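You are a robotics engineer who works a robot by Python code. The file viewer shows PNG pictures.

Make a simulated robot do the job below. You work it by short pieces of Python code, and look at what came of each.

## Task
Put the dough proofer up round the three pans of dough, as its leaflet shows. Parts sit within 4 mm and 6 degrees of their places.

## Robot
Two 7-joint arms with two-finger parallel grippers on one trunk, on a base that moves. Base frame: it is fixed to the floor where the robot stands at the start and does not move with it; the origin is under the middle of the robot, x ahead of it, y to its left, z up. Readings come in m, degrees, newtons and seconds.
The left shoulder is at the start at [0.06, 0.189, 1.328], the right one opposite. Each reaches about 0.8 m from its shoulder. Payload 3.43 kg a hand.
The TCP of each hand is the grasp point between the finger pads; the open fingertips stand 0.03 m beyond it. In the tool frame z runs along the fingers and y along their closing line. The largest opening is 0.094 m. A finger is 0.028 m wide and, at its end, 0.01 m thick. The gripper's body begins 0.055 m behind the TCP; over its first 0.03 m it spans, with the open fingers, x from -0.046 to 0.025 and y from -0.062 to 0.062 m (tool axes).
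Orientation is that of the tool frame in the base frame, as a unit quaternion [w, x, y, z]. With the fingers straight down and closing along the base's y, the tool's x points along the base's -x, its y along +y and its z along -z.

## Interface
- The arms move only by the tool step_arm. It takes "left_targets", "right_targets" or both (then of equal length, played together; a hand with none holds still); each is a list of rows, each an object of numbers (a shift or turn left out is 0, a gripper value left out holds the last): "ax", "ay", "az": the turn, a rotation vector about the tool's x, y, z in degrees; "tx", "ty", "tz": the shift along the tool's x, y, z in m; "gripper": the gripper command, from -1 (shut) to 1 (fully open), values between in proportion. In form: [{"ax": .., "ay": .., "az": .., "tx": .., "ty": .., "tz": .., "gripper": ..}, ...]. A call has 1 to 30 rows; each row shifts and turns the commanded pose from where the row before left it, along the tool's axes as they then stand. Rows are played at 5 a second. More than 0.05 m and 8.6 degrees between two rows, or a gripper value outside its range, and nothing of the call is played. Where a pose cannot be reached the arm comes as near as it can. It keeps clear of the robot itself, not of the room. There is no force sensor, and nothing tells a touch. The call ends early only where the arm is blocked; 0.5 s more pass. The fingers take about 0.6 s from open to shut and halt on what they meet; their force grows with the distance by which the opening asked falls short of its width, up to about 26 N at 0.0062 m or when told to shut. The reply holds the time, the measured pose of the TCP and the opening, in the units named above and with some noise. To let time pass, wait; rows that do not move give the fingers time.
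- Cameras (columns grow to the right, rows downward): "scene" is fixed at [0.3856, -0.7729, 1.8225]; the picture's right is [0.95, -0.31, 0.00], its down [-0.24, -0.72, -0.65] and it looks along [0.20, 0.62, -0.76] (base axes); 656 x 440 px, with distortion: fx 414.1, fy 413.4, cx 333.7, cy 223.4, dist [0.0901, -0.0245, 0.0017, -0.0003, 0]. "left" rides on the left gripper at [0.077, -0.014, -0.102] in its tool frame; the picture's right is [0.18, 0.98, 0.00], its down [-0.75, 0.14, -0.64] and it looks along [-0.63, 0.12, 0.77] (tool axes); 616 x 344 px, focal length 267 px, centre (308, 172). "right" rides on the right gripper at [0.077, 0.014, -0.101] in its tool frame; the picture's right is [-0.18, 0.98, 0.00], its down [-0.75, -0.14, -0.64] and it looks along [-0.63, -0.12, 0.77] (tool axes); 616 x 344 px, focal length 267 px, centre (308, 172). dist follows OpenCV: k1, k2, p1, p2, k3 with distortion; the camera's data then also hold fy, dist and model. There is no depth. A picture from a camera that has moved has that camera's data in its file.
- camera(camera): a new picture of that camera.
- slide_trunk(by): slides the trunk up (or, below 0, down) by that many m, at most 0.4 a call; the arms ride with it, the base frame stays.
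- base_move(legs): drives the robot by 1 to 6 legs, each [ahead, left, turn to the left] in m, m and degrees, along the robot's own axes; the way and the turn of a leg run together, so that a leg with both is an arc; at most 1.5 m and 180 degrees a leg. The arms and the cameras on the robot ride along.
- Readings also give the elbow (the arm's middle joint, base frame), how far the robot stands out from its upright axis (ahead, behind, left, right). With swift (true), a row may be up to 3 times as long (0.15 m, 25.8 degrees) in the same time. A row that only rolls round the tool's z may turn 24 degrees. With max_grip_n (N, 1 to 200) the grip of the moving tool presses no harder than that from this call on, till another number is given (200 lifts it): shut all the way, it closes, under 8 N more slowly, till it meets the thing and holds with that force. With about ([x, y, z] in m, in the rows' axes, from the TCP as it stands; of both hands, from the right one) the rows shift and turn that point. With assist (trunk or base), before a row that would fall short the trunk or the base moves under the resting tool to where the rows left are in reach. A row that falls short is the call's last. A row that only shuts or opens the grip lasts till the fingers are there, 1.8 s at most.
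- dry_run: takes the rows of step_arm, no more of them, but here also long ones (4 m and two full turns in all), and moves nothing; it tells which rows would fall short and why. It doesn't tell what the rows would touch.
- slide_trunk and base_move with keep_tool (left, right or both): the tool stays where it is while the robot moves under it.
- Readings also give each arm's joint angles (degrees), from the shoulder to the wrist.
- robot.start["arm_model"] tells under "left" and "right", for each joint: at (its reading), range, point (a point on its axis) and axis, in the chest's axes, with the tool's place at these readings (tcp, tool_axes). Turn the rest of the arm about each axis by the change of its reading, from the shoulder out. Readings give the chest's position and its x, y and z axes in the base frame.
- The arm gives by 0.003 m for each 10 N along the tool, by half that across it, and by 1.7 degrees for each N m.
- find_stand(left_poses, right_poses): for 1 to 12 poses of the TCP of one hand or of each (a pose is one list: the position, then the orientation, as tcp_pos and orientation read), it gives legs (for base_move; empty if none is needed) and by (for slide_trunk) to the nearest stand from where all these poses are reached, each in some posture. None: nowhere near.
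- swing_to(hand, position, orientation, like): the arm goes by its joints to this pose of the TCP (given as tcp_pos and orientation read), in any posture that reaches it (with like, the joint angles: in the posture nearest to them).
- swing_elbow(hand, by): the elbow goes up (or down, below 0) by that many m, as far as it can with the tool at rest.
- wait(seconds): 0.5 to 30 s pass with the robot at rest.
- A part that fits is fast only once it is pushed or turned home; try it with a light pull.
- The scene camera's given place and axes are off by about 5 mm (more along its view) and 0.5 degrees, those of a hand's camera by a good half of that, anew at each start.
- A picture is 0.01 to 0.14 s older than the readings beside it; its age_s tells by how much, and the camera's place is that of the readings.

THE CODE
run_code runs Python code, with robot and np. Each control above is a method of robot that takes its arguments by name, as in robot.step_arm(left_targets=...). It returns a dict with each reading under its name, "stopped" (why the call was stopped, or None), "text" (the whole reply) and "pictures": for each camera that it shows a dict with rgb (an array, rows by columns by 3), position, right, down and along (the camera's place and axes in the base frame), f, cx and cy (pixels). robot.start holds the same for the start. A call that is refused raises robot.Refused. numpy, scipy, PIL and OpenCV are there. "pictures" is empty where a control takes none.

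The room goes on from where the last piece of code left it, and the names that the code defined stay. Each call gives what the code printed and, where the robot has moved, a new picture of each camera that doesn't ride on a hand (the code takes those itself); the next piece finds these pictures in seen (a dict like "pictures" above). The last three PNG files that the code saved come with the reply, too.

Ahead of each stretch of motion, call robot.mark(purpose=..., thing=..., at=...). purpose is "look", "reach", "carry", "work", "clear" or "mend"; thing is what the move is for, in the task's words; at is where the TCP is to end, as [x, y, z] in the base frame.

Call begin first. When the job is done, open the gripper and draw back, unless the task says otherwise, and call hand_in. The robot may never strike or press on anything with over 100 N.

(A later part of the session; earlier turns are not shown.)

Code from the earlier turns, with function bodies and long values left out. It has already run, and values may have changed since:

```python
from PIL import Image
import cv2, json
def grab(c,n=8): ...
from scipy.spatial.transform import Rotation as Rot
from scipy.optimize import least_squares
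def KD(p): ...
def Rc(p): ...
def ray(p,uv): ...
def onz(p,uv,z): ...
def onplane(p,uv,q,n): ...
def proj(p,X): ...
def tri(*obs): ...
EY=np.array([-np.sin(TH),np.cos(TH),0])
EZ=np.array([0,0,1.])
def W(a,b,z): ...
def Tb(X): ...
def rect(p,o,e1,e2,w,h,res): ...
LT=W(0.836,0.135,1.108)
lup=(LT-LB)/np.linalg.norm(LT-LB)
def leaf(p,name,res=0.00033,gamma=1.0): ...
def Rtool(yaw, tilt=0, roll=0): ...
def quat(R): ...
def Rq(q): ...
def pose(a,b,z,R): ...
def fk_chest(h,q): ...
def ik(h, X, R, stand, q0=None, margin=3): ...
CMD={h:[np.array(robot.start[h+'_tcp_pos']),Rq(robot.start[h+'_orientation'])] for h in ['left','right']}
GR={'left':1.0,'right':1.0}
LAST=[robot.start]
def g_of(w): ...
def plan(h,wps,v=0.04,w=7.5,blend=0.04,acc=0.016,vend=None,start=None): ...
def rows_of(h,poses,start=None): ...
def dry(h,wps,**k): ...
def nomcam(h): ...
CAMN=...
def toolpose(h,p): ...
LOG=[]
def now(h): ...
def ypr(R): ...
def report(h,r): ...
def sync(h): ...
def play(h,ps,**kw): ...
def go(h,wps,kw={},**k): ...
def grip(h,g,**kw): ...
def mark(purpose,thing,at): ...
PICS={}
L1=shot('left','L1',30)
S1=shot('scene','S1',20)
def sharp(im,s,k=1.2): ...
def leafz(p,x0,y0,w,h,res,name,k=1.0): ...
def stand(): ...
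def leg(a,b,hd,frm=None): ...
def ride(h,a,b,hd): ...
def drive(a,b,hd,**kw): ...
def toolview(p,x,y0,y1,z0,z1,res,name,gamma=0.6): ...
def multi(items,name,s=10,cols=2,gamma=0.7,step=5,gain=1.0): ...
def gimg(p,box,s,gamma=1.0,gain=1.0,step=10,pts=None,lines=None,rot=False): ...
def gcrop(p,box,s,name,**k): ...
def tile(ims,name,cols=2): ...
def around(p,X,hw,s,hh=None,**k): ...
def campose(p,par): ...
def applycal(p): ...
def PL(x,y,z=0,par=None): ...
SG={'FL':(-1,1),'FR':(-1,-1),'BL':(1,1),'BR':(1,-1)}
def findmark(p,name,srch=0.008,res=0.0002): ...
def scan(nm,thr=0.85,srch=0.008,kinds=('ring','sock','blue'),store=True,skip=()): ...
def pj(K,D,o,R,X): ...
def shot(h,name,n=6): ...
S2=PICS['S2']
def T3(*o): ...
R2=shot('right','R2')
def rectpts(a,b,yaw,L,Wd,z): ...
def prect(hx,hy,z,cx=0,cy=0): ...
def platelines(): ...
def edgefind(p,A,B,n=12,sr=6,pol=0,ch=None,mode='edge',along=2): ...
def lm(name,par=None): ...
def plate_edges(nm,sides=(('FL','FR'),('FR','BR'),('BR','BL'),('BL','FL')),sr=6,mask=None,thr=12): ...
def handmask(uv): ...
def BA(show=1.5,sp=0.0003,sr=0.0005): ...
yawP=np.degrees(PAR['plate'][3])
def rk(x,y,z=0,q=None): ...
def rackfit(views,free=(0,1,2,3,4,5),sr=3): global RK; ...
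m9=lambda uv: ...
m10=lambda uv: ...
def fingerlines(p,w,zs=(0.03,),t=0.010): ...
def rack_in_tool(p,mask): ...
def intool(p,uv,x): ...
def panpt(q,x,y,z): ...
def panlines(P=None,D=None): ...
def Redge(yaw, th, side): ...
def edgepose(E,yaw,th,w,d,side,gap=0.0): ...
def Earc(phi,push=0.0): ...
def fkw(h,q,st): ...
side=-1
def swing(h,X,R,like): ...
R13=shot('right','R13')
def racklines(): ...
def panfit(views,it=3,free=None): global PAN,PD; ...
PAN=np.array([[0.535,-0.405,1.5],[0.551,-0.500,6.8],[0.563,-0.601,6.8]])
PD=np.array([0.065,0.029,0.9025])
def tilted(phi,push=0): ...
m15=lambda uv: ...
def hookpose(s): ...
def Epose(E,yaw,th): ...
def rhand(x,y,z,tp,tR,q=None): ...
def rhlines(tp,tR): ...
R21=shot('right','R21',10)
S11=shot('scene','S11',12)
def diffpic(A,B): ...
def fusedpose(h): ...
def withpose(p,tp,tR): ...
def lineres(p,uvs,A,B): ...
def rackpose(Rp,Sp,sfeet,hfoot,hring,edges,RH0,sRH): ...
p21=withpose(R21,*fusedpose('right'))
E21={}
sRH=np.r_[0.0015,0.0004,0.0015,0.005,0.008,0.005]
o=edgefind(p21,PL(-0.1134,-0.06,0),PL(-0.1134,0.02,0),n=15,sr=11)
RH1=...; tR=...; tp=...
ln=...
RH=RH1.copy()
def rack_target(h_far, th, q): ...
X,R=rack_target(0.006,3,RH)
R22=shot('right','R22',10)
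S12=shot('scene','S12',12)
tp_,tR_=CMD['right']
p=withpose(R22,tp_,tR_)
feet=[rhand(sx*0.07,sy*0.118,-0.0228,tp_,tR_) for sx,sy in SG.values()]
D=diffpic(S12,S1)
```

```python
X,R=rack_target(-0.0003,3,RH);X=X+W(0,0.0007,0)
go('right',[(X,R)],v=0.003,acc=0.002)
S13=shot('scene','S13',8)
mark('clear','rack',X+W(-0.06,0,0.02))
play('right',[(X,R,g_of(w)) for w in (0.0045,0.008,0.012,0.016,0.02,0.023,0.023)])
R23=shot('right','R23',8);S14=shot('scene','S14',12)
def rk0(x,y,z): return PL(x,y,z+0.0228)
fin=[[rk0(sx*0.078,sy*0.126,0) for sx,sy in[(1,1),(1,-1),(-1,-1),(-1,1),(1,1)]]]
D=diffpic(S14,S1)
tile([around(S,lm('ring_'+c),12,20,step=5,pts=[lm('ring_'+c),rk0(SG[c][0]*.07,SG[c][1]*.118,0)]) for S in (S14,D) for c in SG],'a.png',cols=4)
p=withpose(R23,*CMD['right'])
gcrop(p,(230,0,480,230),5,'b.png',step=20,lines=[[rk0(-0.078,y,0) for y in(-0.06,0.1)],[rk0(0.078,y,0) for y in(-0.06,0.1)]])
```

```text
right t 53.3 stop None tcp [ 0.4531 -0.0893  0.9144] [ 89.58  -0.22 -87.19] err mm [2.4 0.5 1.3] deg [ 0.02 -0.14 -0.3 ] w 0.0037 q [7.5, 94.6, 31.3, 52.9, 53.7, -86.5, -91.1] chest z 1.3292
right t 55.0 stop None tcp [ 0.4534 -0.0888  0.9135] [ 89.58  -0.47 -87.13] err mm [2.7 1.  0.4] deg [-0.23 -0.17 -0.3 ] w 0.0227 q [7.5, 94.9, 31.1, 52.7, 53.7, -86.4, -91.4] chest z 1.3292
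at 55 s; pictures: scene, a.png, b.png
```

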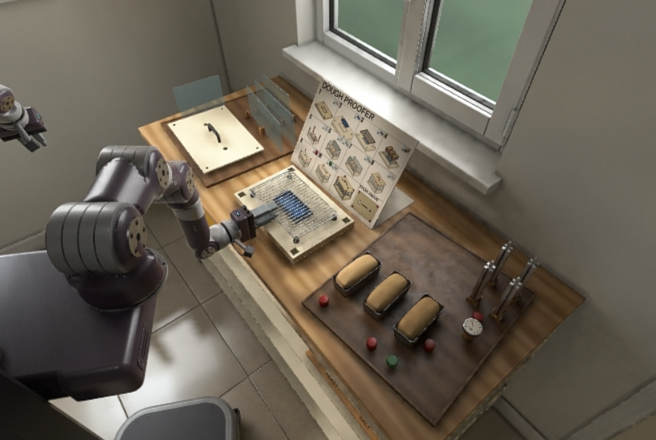

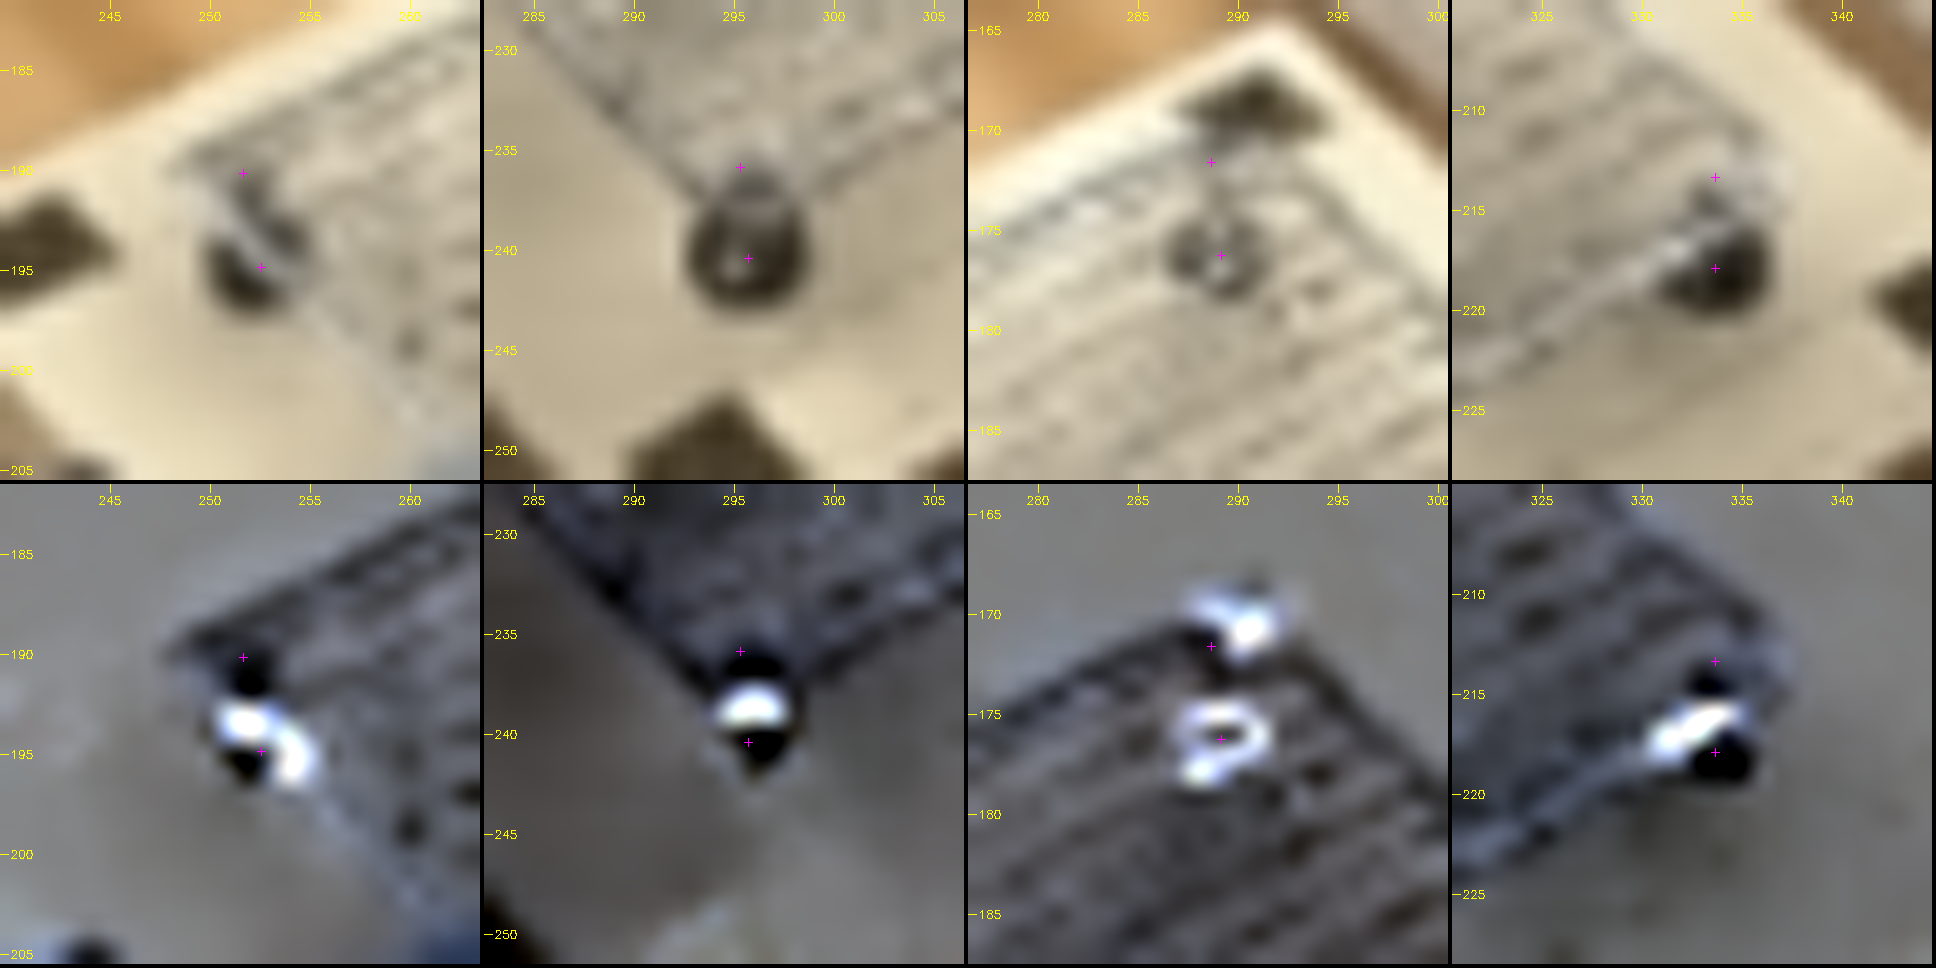

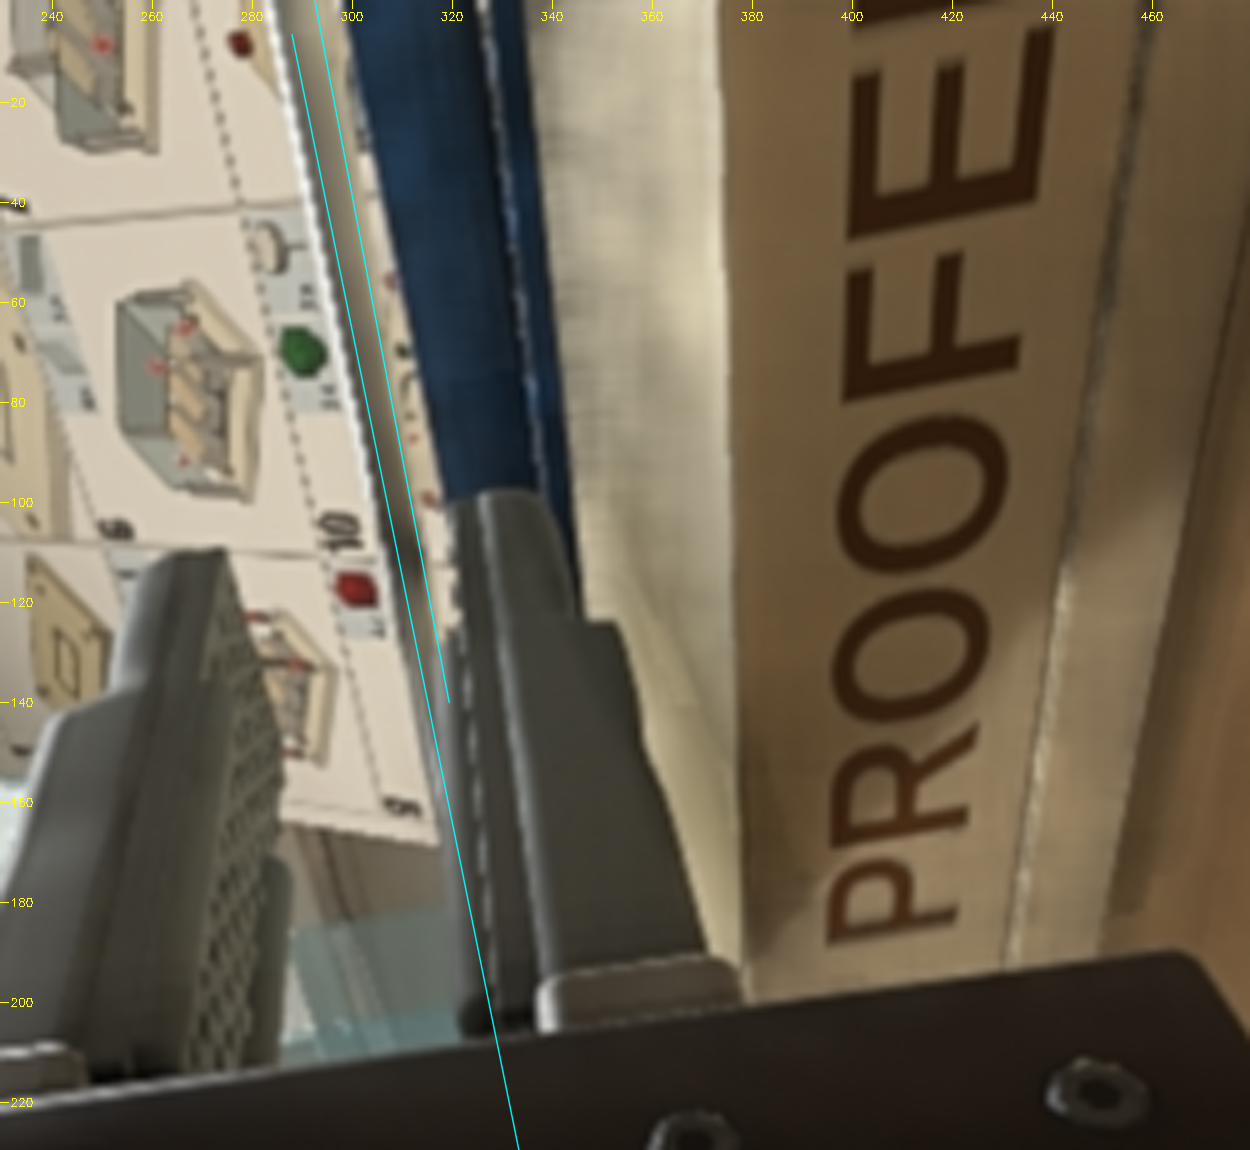

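```python
im=rect(L1,LT+lup*0.01-EY*0.32-lup*0.04,-EY,-lup,0.1,0.08,0.0001)
red=im[...,0]/(im[...,1]+im[...,2]+1);m=(red>1.0)
n,lab,stt,cen=cv2.connectedComponentsWithStats(m.astype(np.uint8))
print([(c.round(1).tolist(),int(s[4])) for c,s in zip(cen[1:],stt[1:]) if s[4]>100])
g=sharp(im,11,1.0);lo,hi=np.percentile(g,[0.2,99.5]);g=np.ascontiguousarray((np.clip((g-lo)/(hi-lo),0,1)**0.7*255).astype(np.uint8))
for x in range(0,1000,50): cv2.line(g,(x,0),(x,12),(0,0,255),1);cv2.putText(g,str(x),(x-10,26),0,0.4,(0,0,255),1)
Image.fromarray(g).save('a.png')
st=(-0.130,-0.296,60.6,1.3292)
Xr,Rr=W(0.40,-0.10,1.0),Redge(yawP,10,side)
q0,e0=ik('right',Xr,Rr,st,q0=[7.5,80,38,60,54,-85,-91])
Xs,Rs=W(0.535-0.168,-0.406+0.07,1.02),Rtool(2)
q1,e1=ik('right',Xs,Rs,st,q0=[62,40,35,95,0,10,-3]);print(q0,e0,q1,e1)
for t in np.linspace(0,1,9):
    p,R,pts=fkw('right',q0+(q1-q0)*t,st);print(round(t,2),Tb(p),'tips',[Tb(p+R@np.array([0,s*0.03,0.03])) for s in(1,-1)],'cam',Tb(p+R@CAMN['right']['p']))
```

```text
[([358.8, 342.6], 1189), ([503.5, 395.3], 1129), ([645.5, 447.8], 1003)]
[  0.  65.  46.  77.  59. -84. -83.] 0.0 [ 60.  31.  38. 105.  -1.   6.  -1.] 0.0
0.0 [ 0.3999 -0.0944  1.    ] tips [array([ 0.4242, -0.0941,  0.9652]), array([ 0.4346, -0.0941,  1.0243])] cam [ 0.2983 -0.1725  1.0034]
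0.12 [ 0.426  -0.1084  0.9854] tips [array([ 0.4435, -0.1021,  0.9473]), array([ 0.4645, -0.1147,  1.0021])] cam [ 0.3203 -0.1805  0.9937]
0.25 [ 0.4436 -0.127   0.9752] tips [array([ 0.4548, -0.1149,  0.9361]), array([ 0.4835, -0.1393,  0.9829])] cam [ 0.3337 -0.1912  0.9907]
0.38 [ 0.4526 -0.1505  0.9699] tips [array([ 0.4587, -0.1331,  0.9318]), array([ 0.4913, -0.1679,  0.9681])] cam [ 0.3396 -0.2052  0.9956]
0.5 [ 0.453  -0.1791  0.9699] tips [array([ 0.4551, -0.157 ,  0.9337]), array([ 0.4879, -0.2005,  0.9589])] cam [ 0.3389 -0.2229  1.0086]
0.62 [ 0.4445 -0.2125  0.975 ] tips [array([ 0.4442, -0.1867,  0.9412]), array([ 0.4734, -0.2371,  0.956 ])] cam [ 0.3327 -0.2443  1.0291]
0.75 [ 0.4272 -0.2501  0.9852] tips [array([ 0.4258, -0.2219,  0.9536]), array([ 0.4482, -0.2772,  0.9601])] cam [ 0.322  -0.2688  1.056 ]
0.88 [ 0.4014 -0.2913  1.0004] tips [array([ 0.3998, -0.2616,  0.9701]), array([ 0.413 , -0.3201,  0.9715])] cam [ 0.3074 -0.2957  1.0875]
1.0 [ 0.3675 -0.3346  1.0206] tips [array([ 0.3662, -0.3046,  0.9905]), array([ 0.3689, -0.3646,  0.9906])] cam [ 0.2898 -0.3237  1.1219]
at 55 s; pictures: a.png
```

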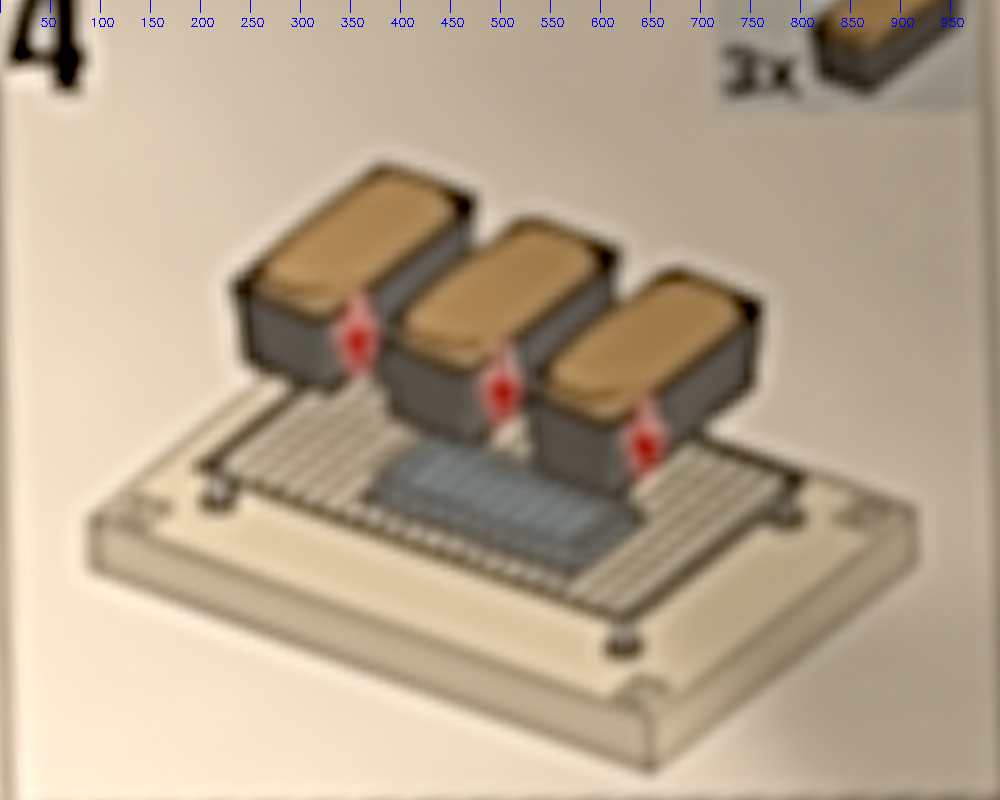

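```python
PITCH=0.0835
p,R=CMD['right']
Xr=W(0.40,-0.105,1.02)
mark('clear','rack',Xr)
go('right',[(p-R[:,2]*0.04,None,None,0.015),(p-R[:,2]*0.05+EZ*0.04,Redge(yawP,6,side),g_of(0.04)),(Xr,Redge(yawP,14,side),g_of(0.076))],v=0.035,blend=0.012)
mark('reach','pan of dough',W(PAN[0][0],PAN[0][1],0.91))
r=swing('right',W(0.535-0.168,-0.406+0.07,1.01),Rtool(2.1),[60,31,38,105,-1,6,-1])
s=stand();r=drive(s[0]+0.168,s[1]-0.07,s[2]);print(r['text'][-60:])
R24=shot('right','R24');S15=shot('scene','S15')
gcrop(R24,(0,0,616,260),2.5,'a.png',gamma=0.8,step=20,lines=panlines()+fin)
```

```text
right t 57.4 stop None tcp [ 0.4002 -0.1037  1.022 ] [ 90.17  -0.34 -75.92] err mm [0.2 1.3 2. ] deg [-0.35 -0.04  0.  ] w 0.0758 q [1.7, 57.7, 45.2, 87.3, 57.2, -81.4, -81.3] chest z 1.3283
right t 59.5 stop None tcp [ 0.3668 -0.3365  1.0092] [ 2.06 -0.19  0.03] err mm [-0.2 -0.5 -0.8] deg [-0.05  0.19 -0.04] w 0.0758 q [61.1, 32.4, 37.8, 105.2, 1.0, 4.7, -3.4] chest z 1.3273
drive stop None t 61.6 stand [ 0.038 -0.37  60.4  ] chest [ 0.0425 -0.3666  1.3273] L [0.2096 0.3051 1.0902] [81.04 28.13  0.19] R [ 0.5376 -0.4082  1.0092] [ 2.11 -0.24 -0.03]
 -0.0019], [-0.9884, 0.1521, 0.0026], [0.0028, 0.0015, 1.0]]
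at 62 s; pictures: scene, a.png
```

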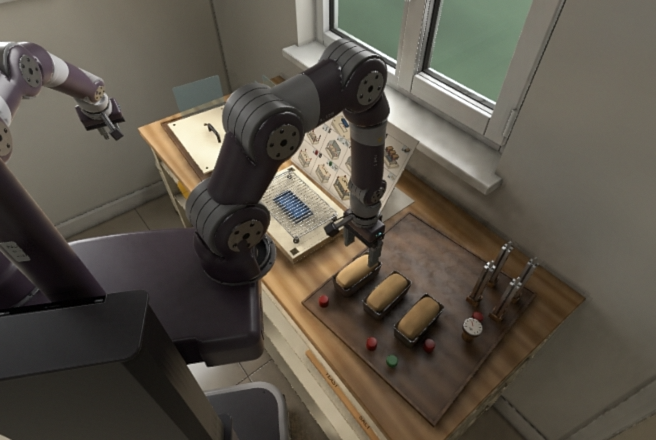

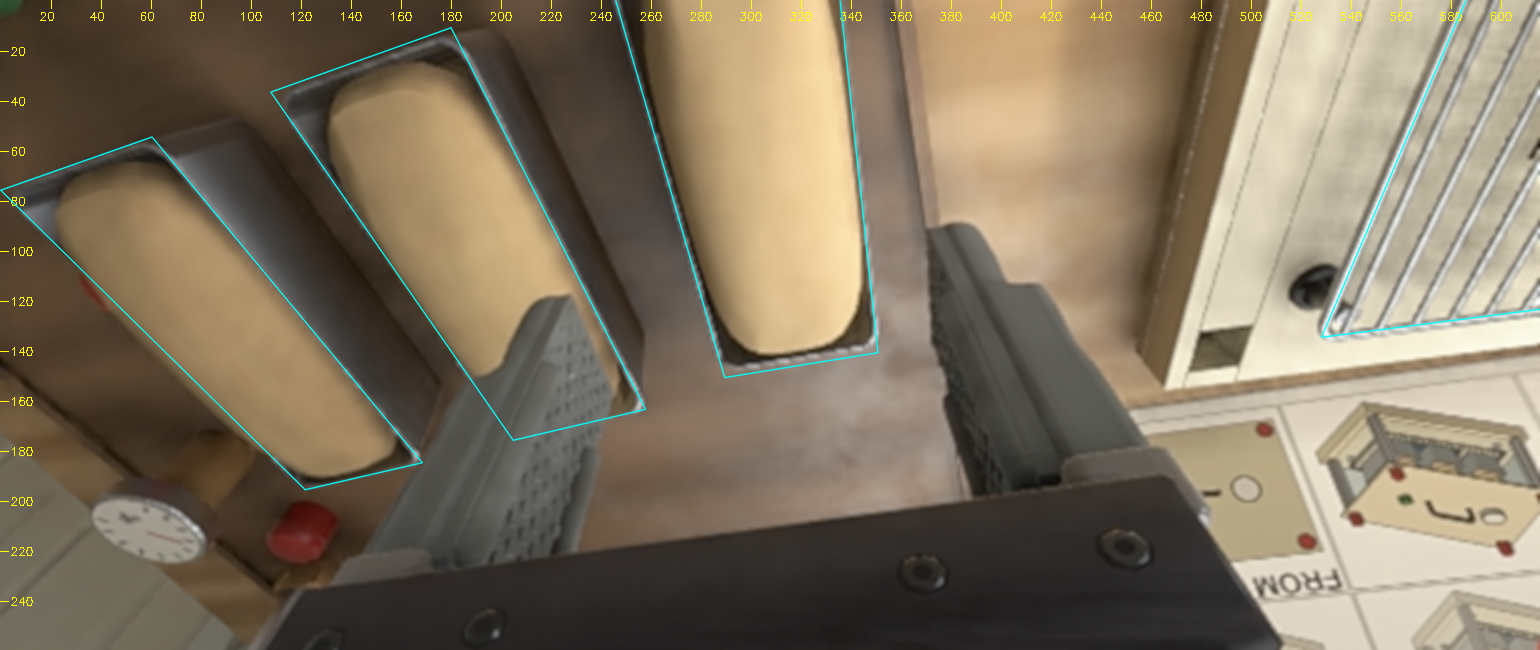

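```python
def fuse(h,r):
    p,R=now(h);p2=np.array(r[h+'_tcp_pos']);R2_=Rq(r[h+'_orientation']);LOG.append((h,p,R,p2,R2_));return fusedpose(h)
def report(h,r,gain=0.35):
    p,R=fuse(h,r);LAST[0]=r;e=p-CMD[h][0];er=Rot.from_matrix(R@CMD[h][1].T).as_rotvec()
    print(h,'t',r['time'],'stop',r['stopped'],'tcp',Tb(p),ypr(R),'err mm',(Tb(e)*1000).round(1),'deg',np.degrees(Tb(er)).round(2),'w',r[h+'_width'],'q',np.round(r[h+'_joint angles']).astype(int).tolist())
    if gain: CMD[h]=[CMD[h][0]+gain*e,Rot.from_rotvec(gain*er).as_matrix()@CMD[h][1]]
def play(h,ps,gain=0.35,**kw):
    for i in range(0,len(ps),30):
        part=ps[i:i+30];r=robot.step_arm(**{h+'_targets':rows_of(h,part)},**kw)
        CMD[h]=[part[-1][0],part[-1][1]];GR[h]=part[-1][2]
        if r['stopped']:
            print('STOPPED',r['text']);report(h,r,1.0);raise RuntimeError('stopped')
    report(h,r,gain);return r
def go(h,wps,kw={},gain=0.35,**k): return play(h,plan(h,wps,**k),gain=gain,**kw)
def grip(h,g,gain=0,**kw): return play(h,[(CMD[h][0],CMD[h][1],g)],gain=gain,**kw)
def drive(a,b,hd,**kw):
    r=robot.base_move(legs=[leg(a,b,hd)],**kw);LAST[0]=r
    for h in('left','right'): CMD[h]=list(fuse(h,r))
    print('drive stop',r['stopped'],'cut' in r['text'],'t',r['time'],'stand',stand().round(3),'chest',Tb(r['chest position']),'L',Tb(CMD['left'][0]),ypr(CMD['left'][1]),'R',Tb(CMD['right'][0]),ypr(CMD['right'][1]))
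    return r
def shot(h,name,n=6,usecmd=True):
    p=grab(h,n);p['cam']=h
    if h!='scene':
        p['tp'],p['tR']=toolpose(h,p)
        if usecmd:
            fp,fR=fusedpose(h)
            if np.linalg.norm(fp-CMD[h][0])<0.002: fp=(fp+CMD[h][0])/2;fR=fR@Rot.from_rotvec(0.5*Rot.from_matrix(fR.T@CMD[h][1]).as_rotvec()).as_matrix()
            p['tp'],p['tR']=fp,fR
    applycal(p);PICS[name]=p;return p
CMD['left']=list(fuse('left',LAST[0]));CMD['right']=list(fuse('right',LAST[0]))
R24=shot('right','R24')
panfit([(R24,lambda uv:uv[1]<112 or uv[0]<175 or 252<uv[0]<365,(0,1,2)),(R2,lambda uv:uv[0]>480 or uv[1]<108,(1,2)),(R13,lambda uv:uv[1]<113 or uv[0]>445,(0,1)),(S2,lambda uv:True,(0,1,2))])
q=PAN[0];Xg=W(q[0],q[1],0.909)
mark('reach','pan of dough',Xg)
go('right',[(W(q[0],q[1],0.96),Rtool(q[2]),g_of(0.076)),(Xg,None,g_of(0.074),0.02)],v=0.03)
grip('right',-1,max_grip_n=22)
R25=shot('right','R25')
gcrop(R25,(100,0,500,260),3,'a.png',gamma=0.8,step=20,lines=panlines()[:1])
```

```text
209 [[ 0.5336 -0.4058  2.281 ]
 [ 0.551  -0.5025  6.9746]
 [ 0.5629 -0.602   6.626 ]] [0.0661 0.029  0.9048] 0.1
right t 63.3 stop None tcp [ 0.5322 -0.4046  0.9102] [ 2.15 -0.15 -0.12] err mm [-1.4  1.2  1.2] deg [-0.13  0.14 -0.13] w 0.0739 q [60, 44, 53, 83, 0, 0, -2]
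right t 64.1 stop None tcp [ 0.5316 -0.4045  0.9112] [ 2.15 -0.06 -0.06] err mm [-1.5  0.9  1.7] deg [-0.02  0.01 -0.08] w 0.0588 q [60, 42, 57, 80, 1, 1, -3]
at 64 s; pictures: scene, a.png
```

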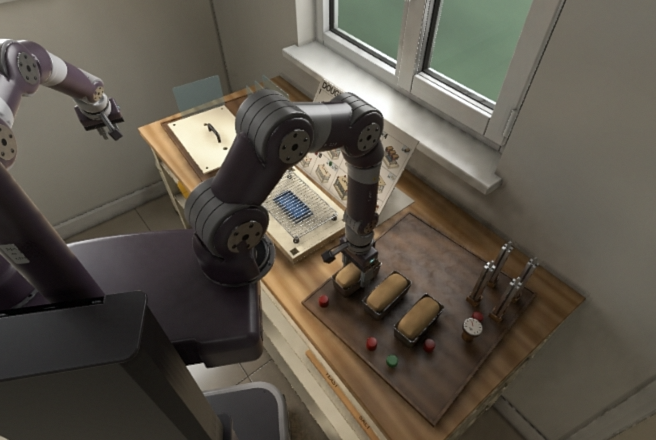

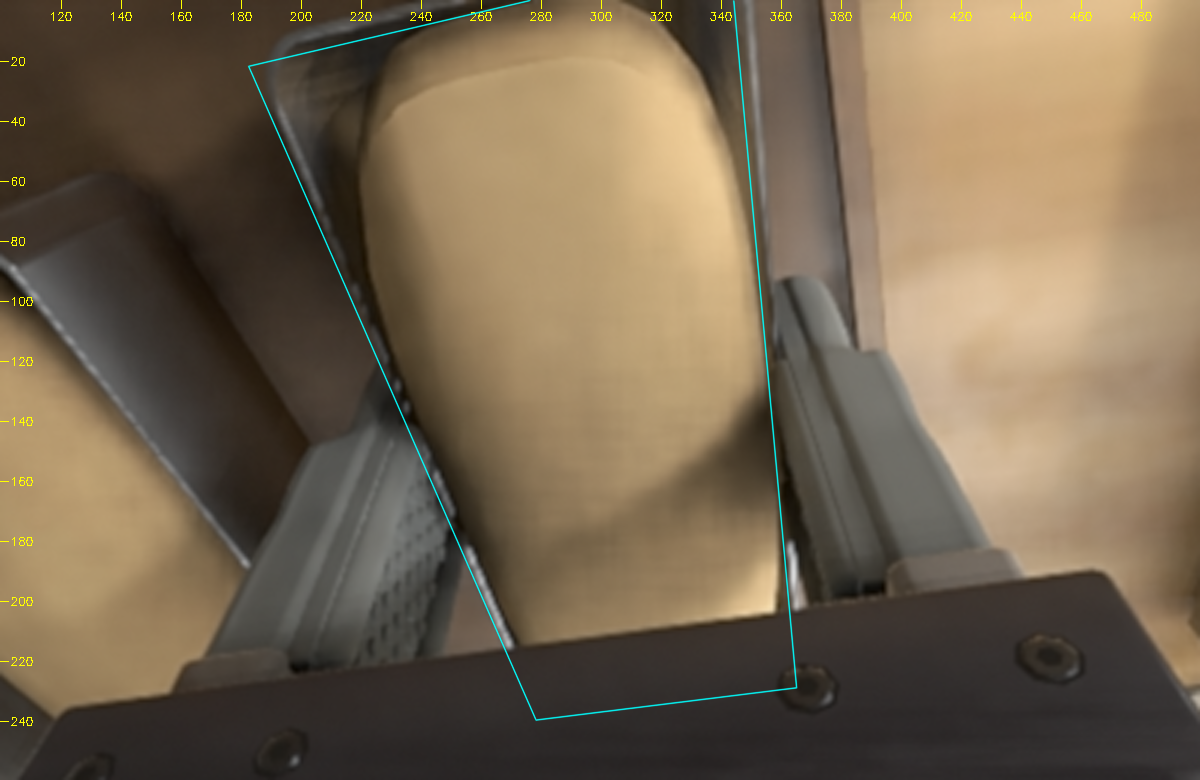

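```python
zg=CMD['right'][0][2]+0.001
def carry_pan(k):
    a0,b0,_=Tb(CMD['right'][0]);T=Tb(PL(-0.0005,k*PITCH,0))
    mark('carry','pan of dough',W(T[0],T[1],zg+0.0508))
    go('right',[(W(a0,b0,1.005),None,None,0.03),(W(T[0],T[1],1.005),Rtool(yawP)),(W(T[0],T[1],zg+0.0508+0.012),None,None,0.02)],v=0.045,acc=0.012,blend=0.04)
def racklines_seated(): return [[rk0(sx*0.078,sy*0.126,0) for sx,sy in[(1,1),(1,-1),(-1,-1),(-1,1),(1,1)]]]+[[rk0(-0.078,k*0.0118,0),rk0(0.078,k*0.0118,0)] for k in range(-10,11,2)]
carry_pan(1)
R26=shot('right','R26')
plate_edges('R26',sides=(('BL','FL'),),mask=handmask)
gcrop(R26,(0,0,616,260),2.5,'a.png',gamma=0.9,step=20,lines=racklines_seated()+platelines())
```

```text
right t 68.4 stop None tcp [ 0.5371 -0.0074  0.9737] [ 0.42  0.08 -0.18] err mm [-2.7 -0.7  0.5] deg [-0.18 -0.08  0.25] w 0.0588 q [8, 61, 29, 50, 0, 40, 52]
R26 BL FL [-0.  -0.2 -0.3 -0.1 -0.2 -0.2]
at 68 s; pictures: scene, a.png
```

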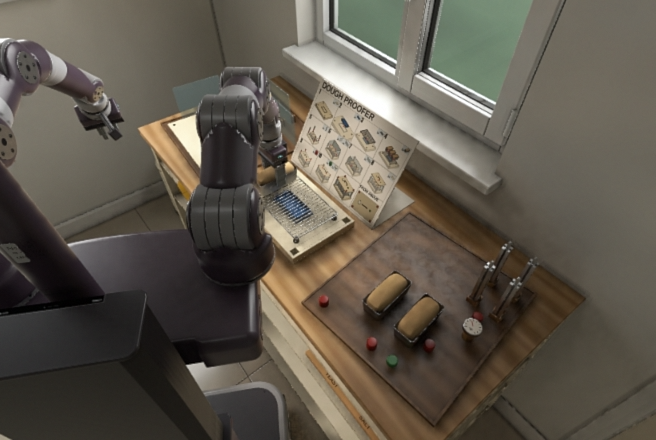

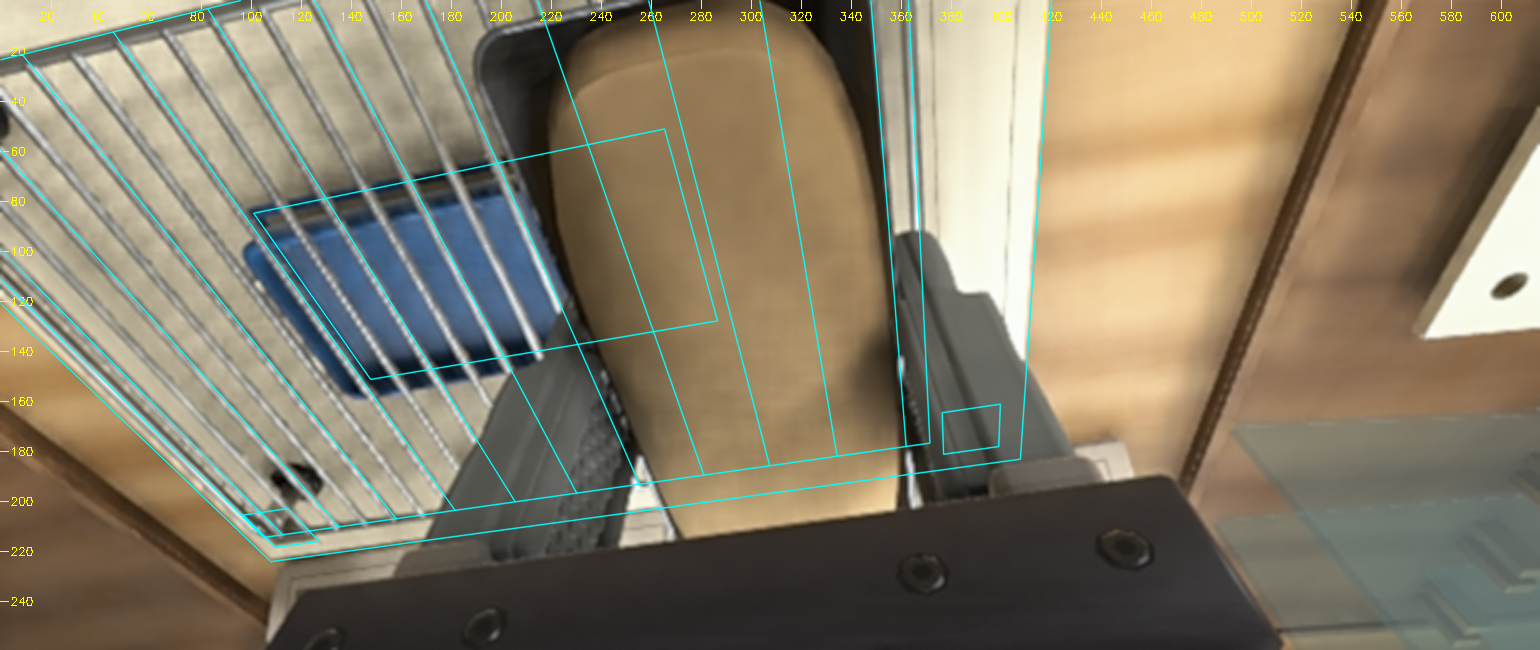

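```python
def set_pan(k,da=0.0,db=0.0):
    T=Tb(PL(-0.0005+da,k*PITCH+db,0))
    go('right',[(W(T[0],T[1],zg+0.0508+0.004),Rtool(yawP)),(W(T[0],T[1],zg+0.0508-0.001),None,None,0.004)],v=0.008,acc=0.005,gain=0,blend=0.003)
    mark('clear','pan of dough',W(T[0],T[1],1.0))
    grip('right',g_of(0.069))
CMD['right']=list(fusedpose('right'))
set_pan(1,0.0005)
R27=shot('right','R27')
def placed(k): return rectpts(*Tb(PL(0,k*PITCH))[:2],yawP,2*PD[0],2*PD[1],PD[2]+0.0508)
gcrop(R27,(100,0,500,260),3,'a.png',gamma=0.8,step=20,lines=[placed(1)]+racklines_seated()[:1])
```

```text
right t 69.3 stop None tcp [ 0.5407 -0.0068  0.9601] [-0.03  0.03  0.36] err mm [ 0.4 -0.1 -0.1] deg [ 0.36 -0.03 -0.21] w 0.0588 q [8, 64, 28, 48, 0, 40, 52]
right t 69.8 stop None tcp [ 0.5411 -0.0065  0.96  ] [-0.02 -0.05  0.38] err mm [ 0.7  0.2 -0.2] deg [ 0.38  0.05 -0.2 ] w 0.0686 q [8, 64, 28, 48, 0, 40, 52]
at 70 s; pictures: scene, a.png
```

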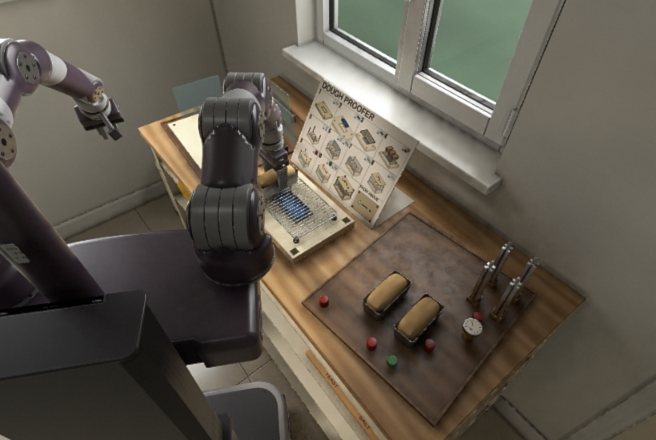

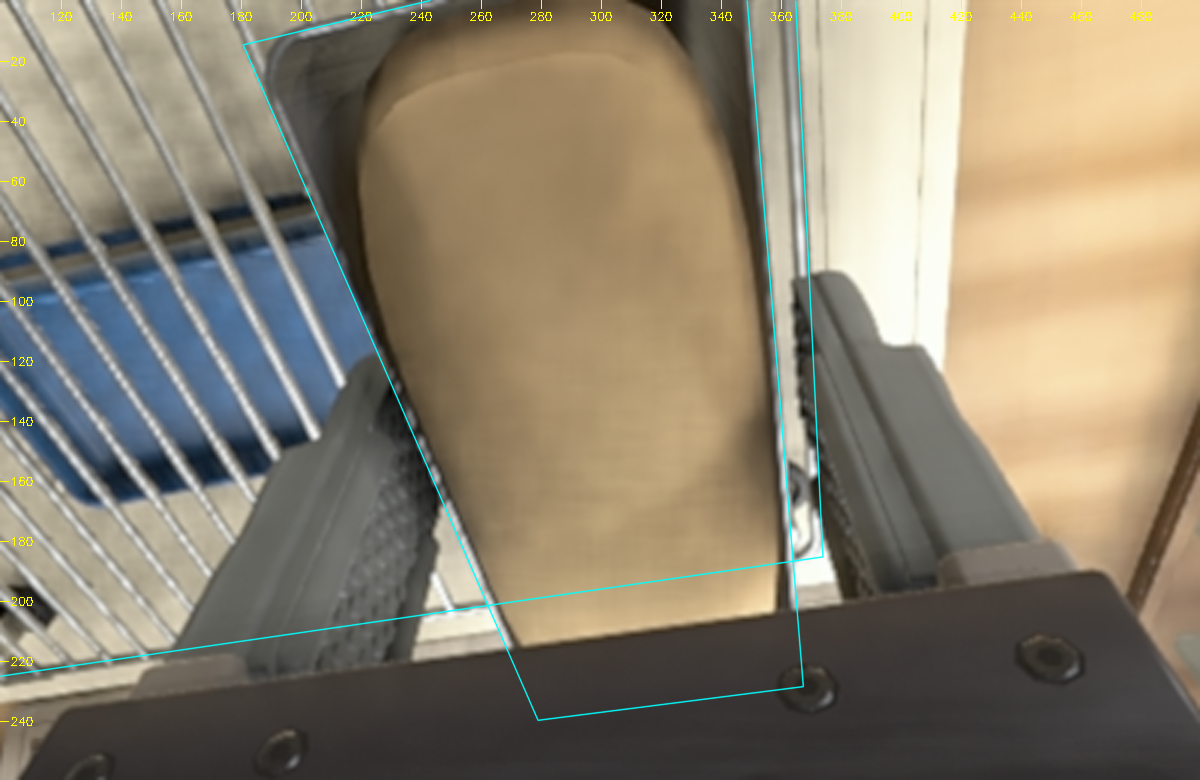

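```python
def pick_pan(i):
    q=PAN[i];a0,b0,_=Tb(CMD['right'][0]);Xg=W(q[0],q[1],0.909)
    mark('reach','pan of dough',Xg)
    go('right',[(W(a0,b0,1.035),None,g_of(0.069),0.03),(W(q[0],q[1],1.02),Rtool(q[2]),g_of(0.075)),(Xg,None,g_of(0.075),0.028)],v=0.047,blend=0.04)
    grip('right',-1)
def pan_inhand(p):
    # near rim's place along the tool's x, from the picture
    T=lambda x,y:p['tp']+p['tR']@np.array([x,y,zr])
    o=edgefind(p,T(PD[0],-0.023),T(PD[0],-0.005),n=8,sr=7,pol=1,mode='ridge',ch=2)
    return [round(float((p['tR'].T@(onplane(p,x[0],T(0,0),p['tR'][:,2])-p['tp']))[0]-PD[0])*1000,1) for x in o]
pick_pan(1)
R28=shot('right','R28');zg=(fusedpose('right')[0][2]+CMD['right'][0][2])/2;zr=zg-PD[2]
print(zg,pan_inhand(R28))
gcrop(R28,(100,0,500,260),3,'a.png',gamma=0.8,step=20,lines=panlines()[1:2])
assert 0.056<LAST[0]['right_width']<0.061
carry_pan(0)
R29=shot('right','R29')
gcrop(R29,(0,0,616,260),2.5,'b.png',gamma=0.9,step=20,lines=racklines_seated()+[placed(1)])
```

```text
right t 74.2 stop None tcp [ 0.5496 -0.5025  0.9056] [ 6.99 -0.02  0.13] err mm [-1.4 -0.1 -3.4] deg [0.12 0.03 0.01] w 0.0748 q [78, 45, 53, 75, 2, 7, -26]
right t 75.0 stop None tcp [ 0.55   -0.5024  0.9055] [ 6.98 -0.1   0.22] err mm [-0.5  0.1 -2.3] deg [ 0.16  0.11 -0.  ] w 0.063 q [78, 46, 53, 75, 2, 7, -26]
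0.906664674959672 [-0.6, -0.6, -0.6, -0.6]
Traceback (most recent call last):
  File "code57", line 16, in <module>
    assert 0.056<LAST[0]['right_width']<0.061
           ^^^^^^^^^^^^^^^^^^^^^^^^^^^^^^^^^^
AssertionError
at 75 s; pictures: scene, a.png
```

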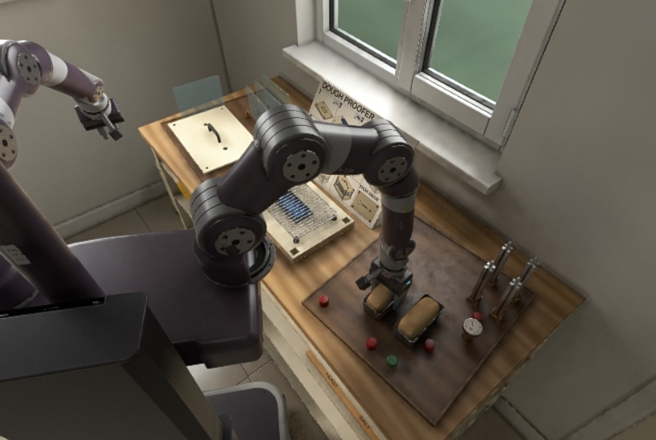

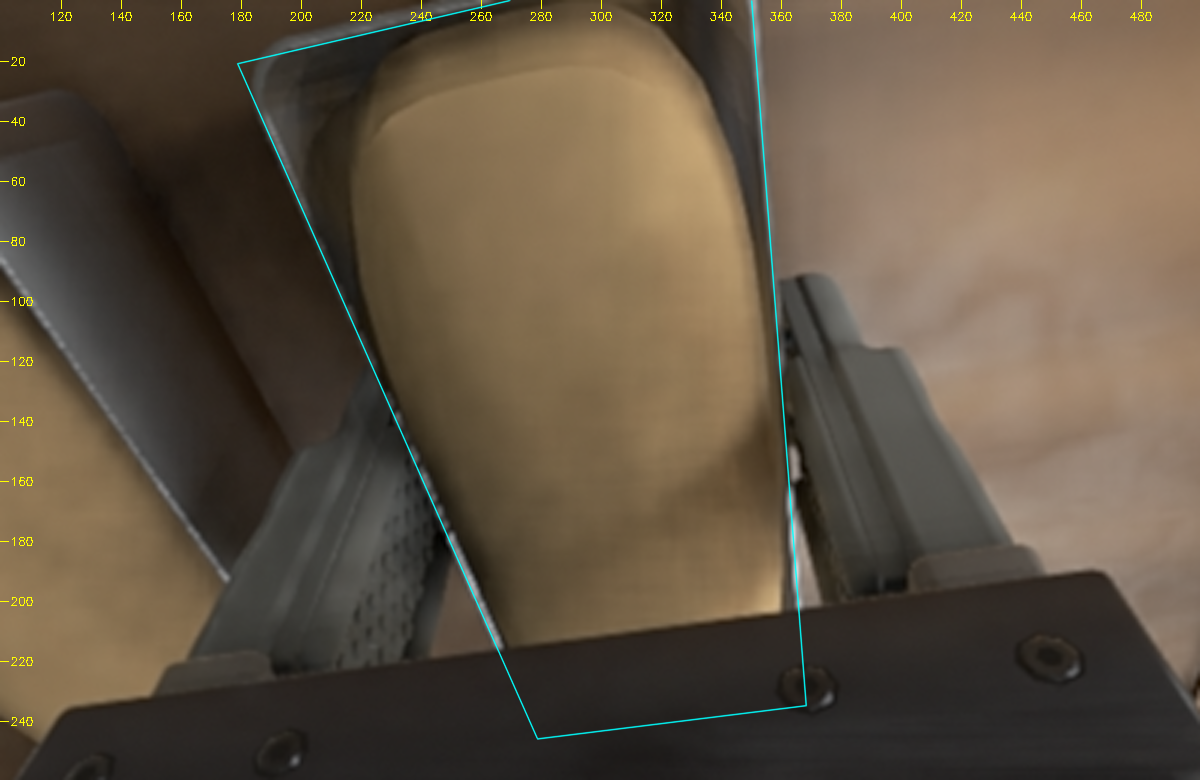

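```python
p,R=fusedpose('right');CMD['right']=[p,R]
mark('mend','pan of dough',p+EZ*0.005)
play('right',[(p,R,g_of(0.07)),(p+EZ*0.003,R,g_of(0.07)),(p+EZ*0.0053,R,g_of(0.068))])
grip('right',-1)
R28=shot('right','R28');zg=(fusedpose('right')[0][2]+CMD['right'][0][2])/2;zr=zg-PD[2]
print(zg,pan_inhand(R28))
gcrop(R28,(100,0,500,260),3,'a.png',gamma=0.8,step=20,lines=panlines()[1:2])
assert 0.056<LAST[0]['right_width']<0.061
carry_pan(0)
R29=shot('right','R29')
gcrop(R29,(0,0,616,260),2.5,'b.png',gamma=0.9,step=20,lines=racklines_seated()+[placed(1)])
```

```text
right t 77.0 stop None tcp [ 0.5508 -0.502   0.9118] [6.83 0.08 0.5 ] err mm [0.8 0.5 1. ] deg [ 0.3  -0.15 -0.15] w 0.0682 q [78, 44, 53, 76, 4, 7, -28]
right t 77.9 stop None tcp [ 0.5508 -0.5016  0.9118] [ 6.83 -0.01  0.53] err mm [0.5 0.6 0.7] deg [ 0.22  0.01 -0.09] w 0.0587 q [78, 44, 53, 76, 4, 7, -28]
0.9115047014362345 [-0.6, -0.6]
right t 81.6 stop None tcp [ 0.5419 -0.0882  0.9753] [0.29 0.06 0.06] err mm [1.8 2.  1. ] deg [ 0.06 -0.06  0.12] w 0.0586 q [15, 49, 37, 65, 0, 28, 46]
at 82 s; pictures: scene, a.png, b.png
```

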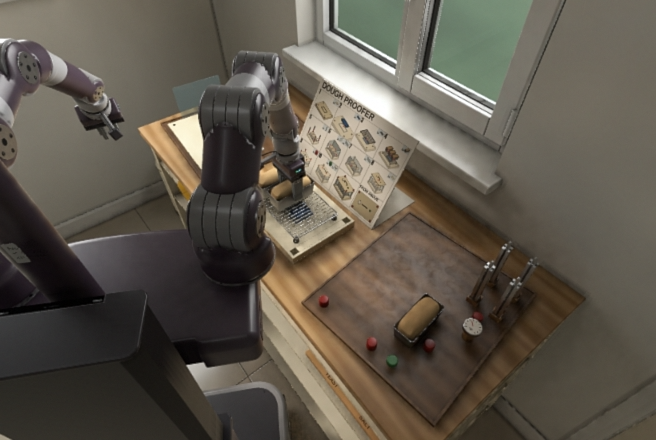

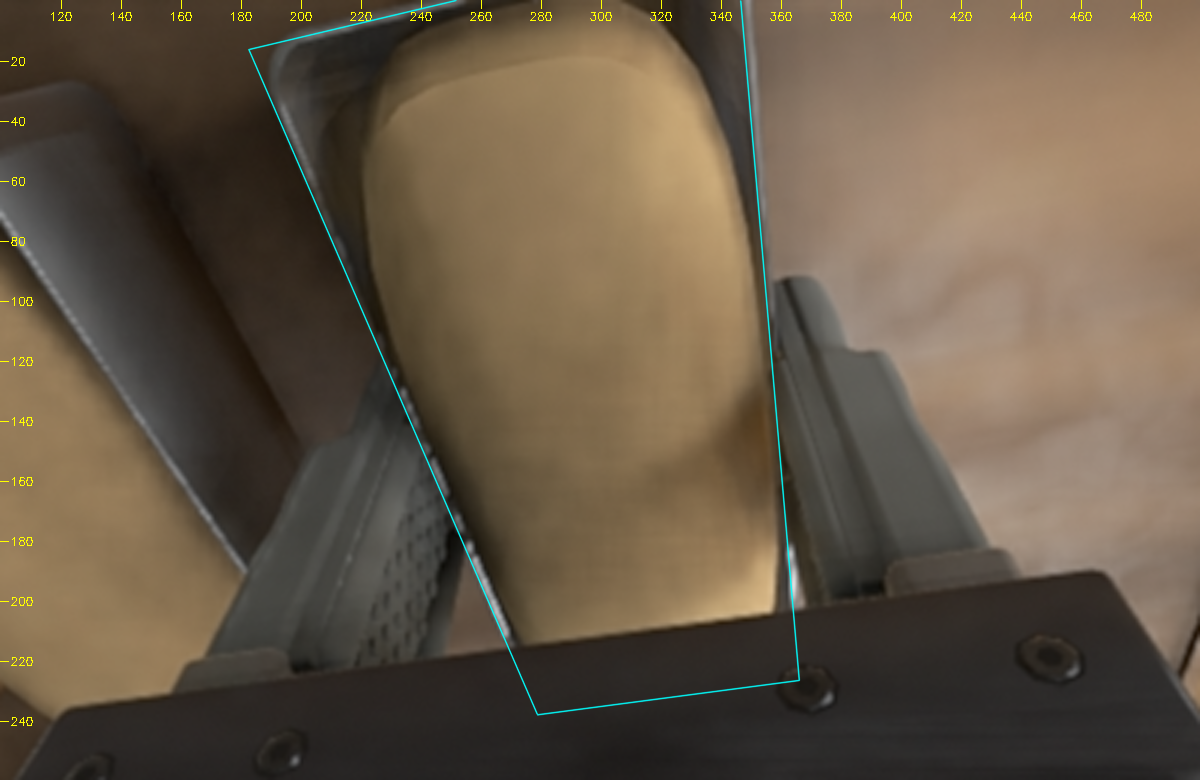

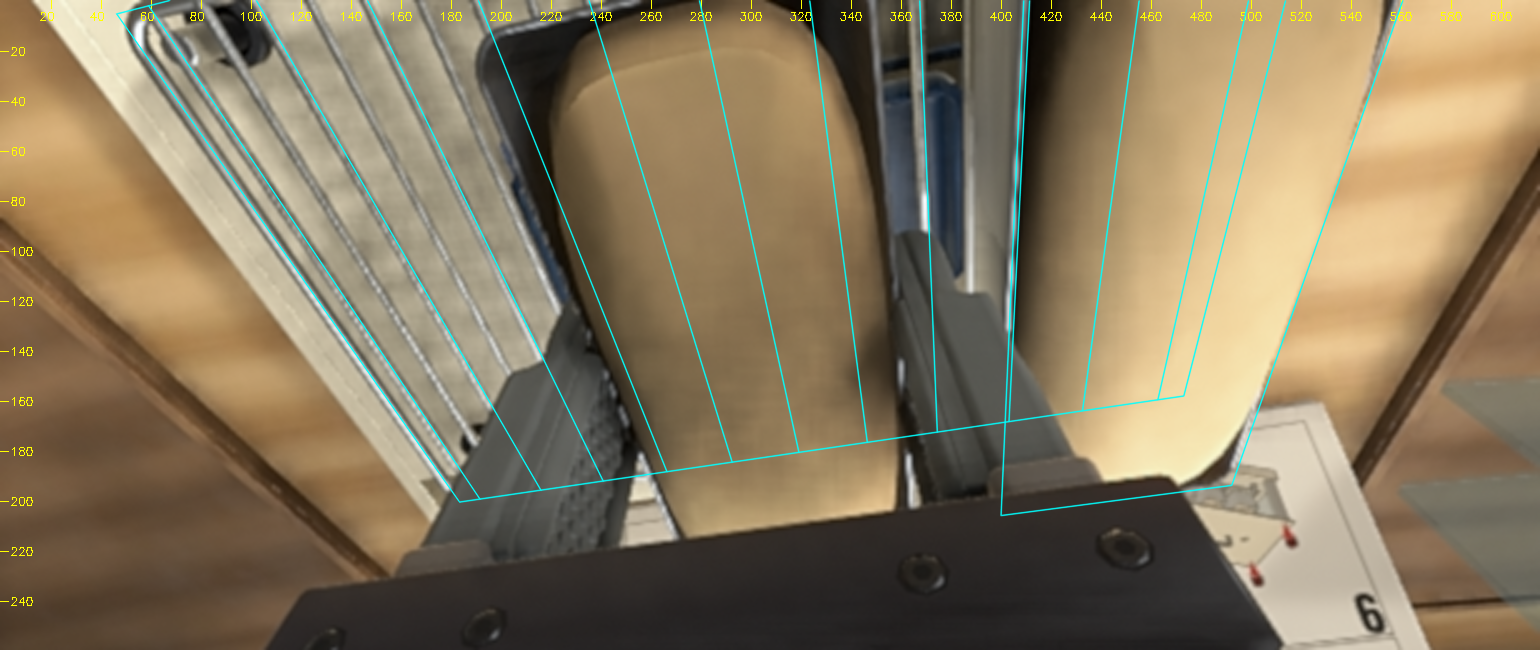

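```python
CMD['right']=list(fusedpose('right'))
zg-=0.0007
set_pan(0,0.0)
R30=shot('right','R30')
gcrop(R30,(0,0,616,260),2,'a.png',gamma=0.8,step=20,lines=[placed(1),placed(0)]+racklines_seated()[:1])
def pick_pan(i):
    q=PAN[i];a0,b0,_=Tb(CMD['right'][0]);Xg=W(q[0],q[1],0.9135)
    mark('reach','pan of dough',Xg)
    go('right',[(W(a0,b0,1.035),None,g_of(0.069),0.03),(W(q[0],q[1],1.02),Rtool(q[2]),g_of(0.074)),(Xg,None,g_of(0.074),0.028)],v=0.047,blend=0.04)
    grip('right',-1)
pick_pan(2)
R31=shot('right','R31');zg=(fusedpose('right')[0][2]+CMD['right'][0][2])/2;zr=zg-PD[2]
print(zg,pan_inhand(R31))
gcrop(R31,(100,0,500,260),3,'b.png',gamma=0.8,step=20,lines=panlines()[2:3])
assert 0.056<LAST[0]['right_width']<0.061
carry_pan(-1)
R32=shot('right','R32')
gcrop(R32,(0,0,616,260),2.5,'c.png',gamma=0.9,step=20,lines=racklines_seated()[:1]+[placed(1),placed(0)]+platelines()[:1])
```

```text
right t 82.6 stop None tcp [ 0.5385 -0.091   0.9621] [-0.23  0.05  0.27] err mm [-1.6 -0.8  1.5] deg [ 0.27 -0.05 -0.4 ] w 0.0586 q [15, 51, 38, 65, 0, 27, 45]
right t 83.2 stop None tcp [ 0.5392 -0.0909  0.9593] [-0.25 -0.12 -0.07] err mm [-0.9 -0.7 -1.3] deg [-0.07  0.12 -0.43] w 0.0695 q [15, 51, 37, 64, 0, 27, 46]
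right t 87.4 stop None tcp [ 0.5571 -0.6035  0.9132] [ 6.39  0.04 -0.28] err mm [-5.7 -1.5 -0.3] deg [-0.27 -0.07 -0.23] w 0.0736 q [92, 50, 47, 68, 0, 15, -37]
right t 88.4 stop None tcp [ 0.5581 -0.6028  0.913 ] [ 6.35 -0.07 -0.32] err mm [-2.7 -0.2 -0.4] deg [-0.23  0.05 -0.19] w 0.0583 q [92, 50, 47, 68, -1, 15, -37]
0.9131989001732156 [-0.1, -1.0]
right t 92.0 stop None tcp [ 0.5409 -0.1746  0.9749] [ 0.33  0.33 -0.09] err mm [ 0.5 -0.8 -1.1] deg [-0.08 -0.33  0.16] w 0.0587 q [24, 39, 46, 76, -1, 18, 37]
at 92 s; pictures: scene, a.png, b.png, c.png
```

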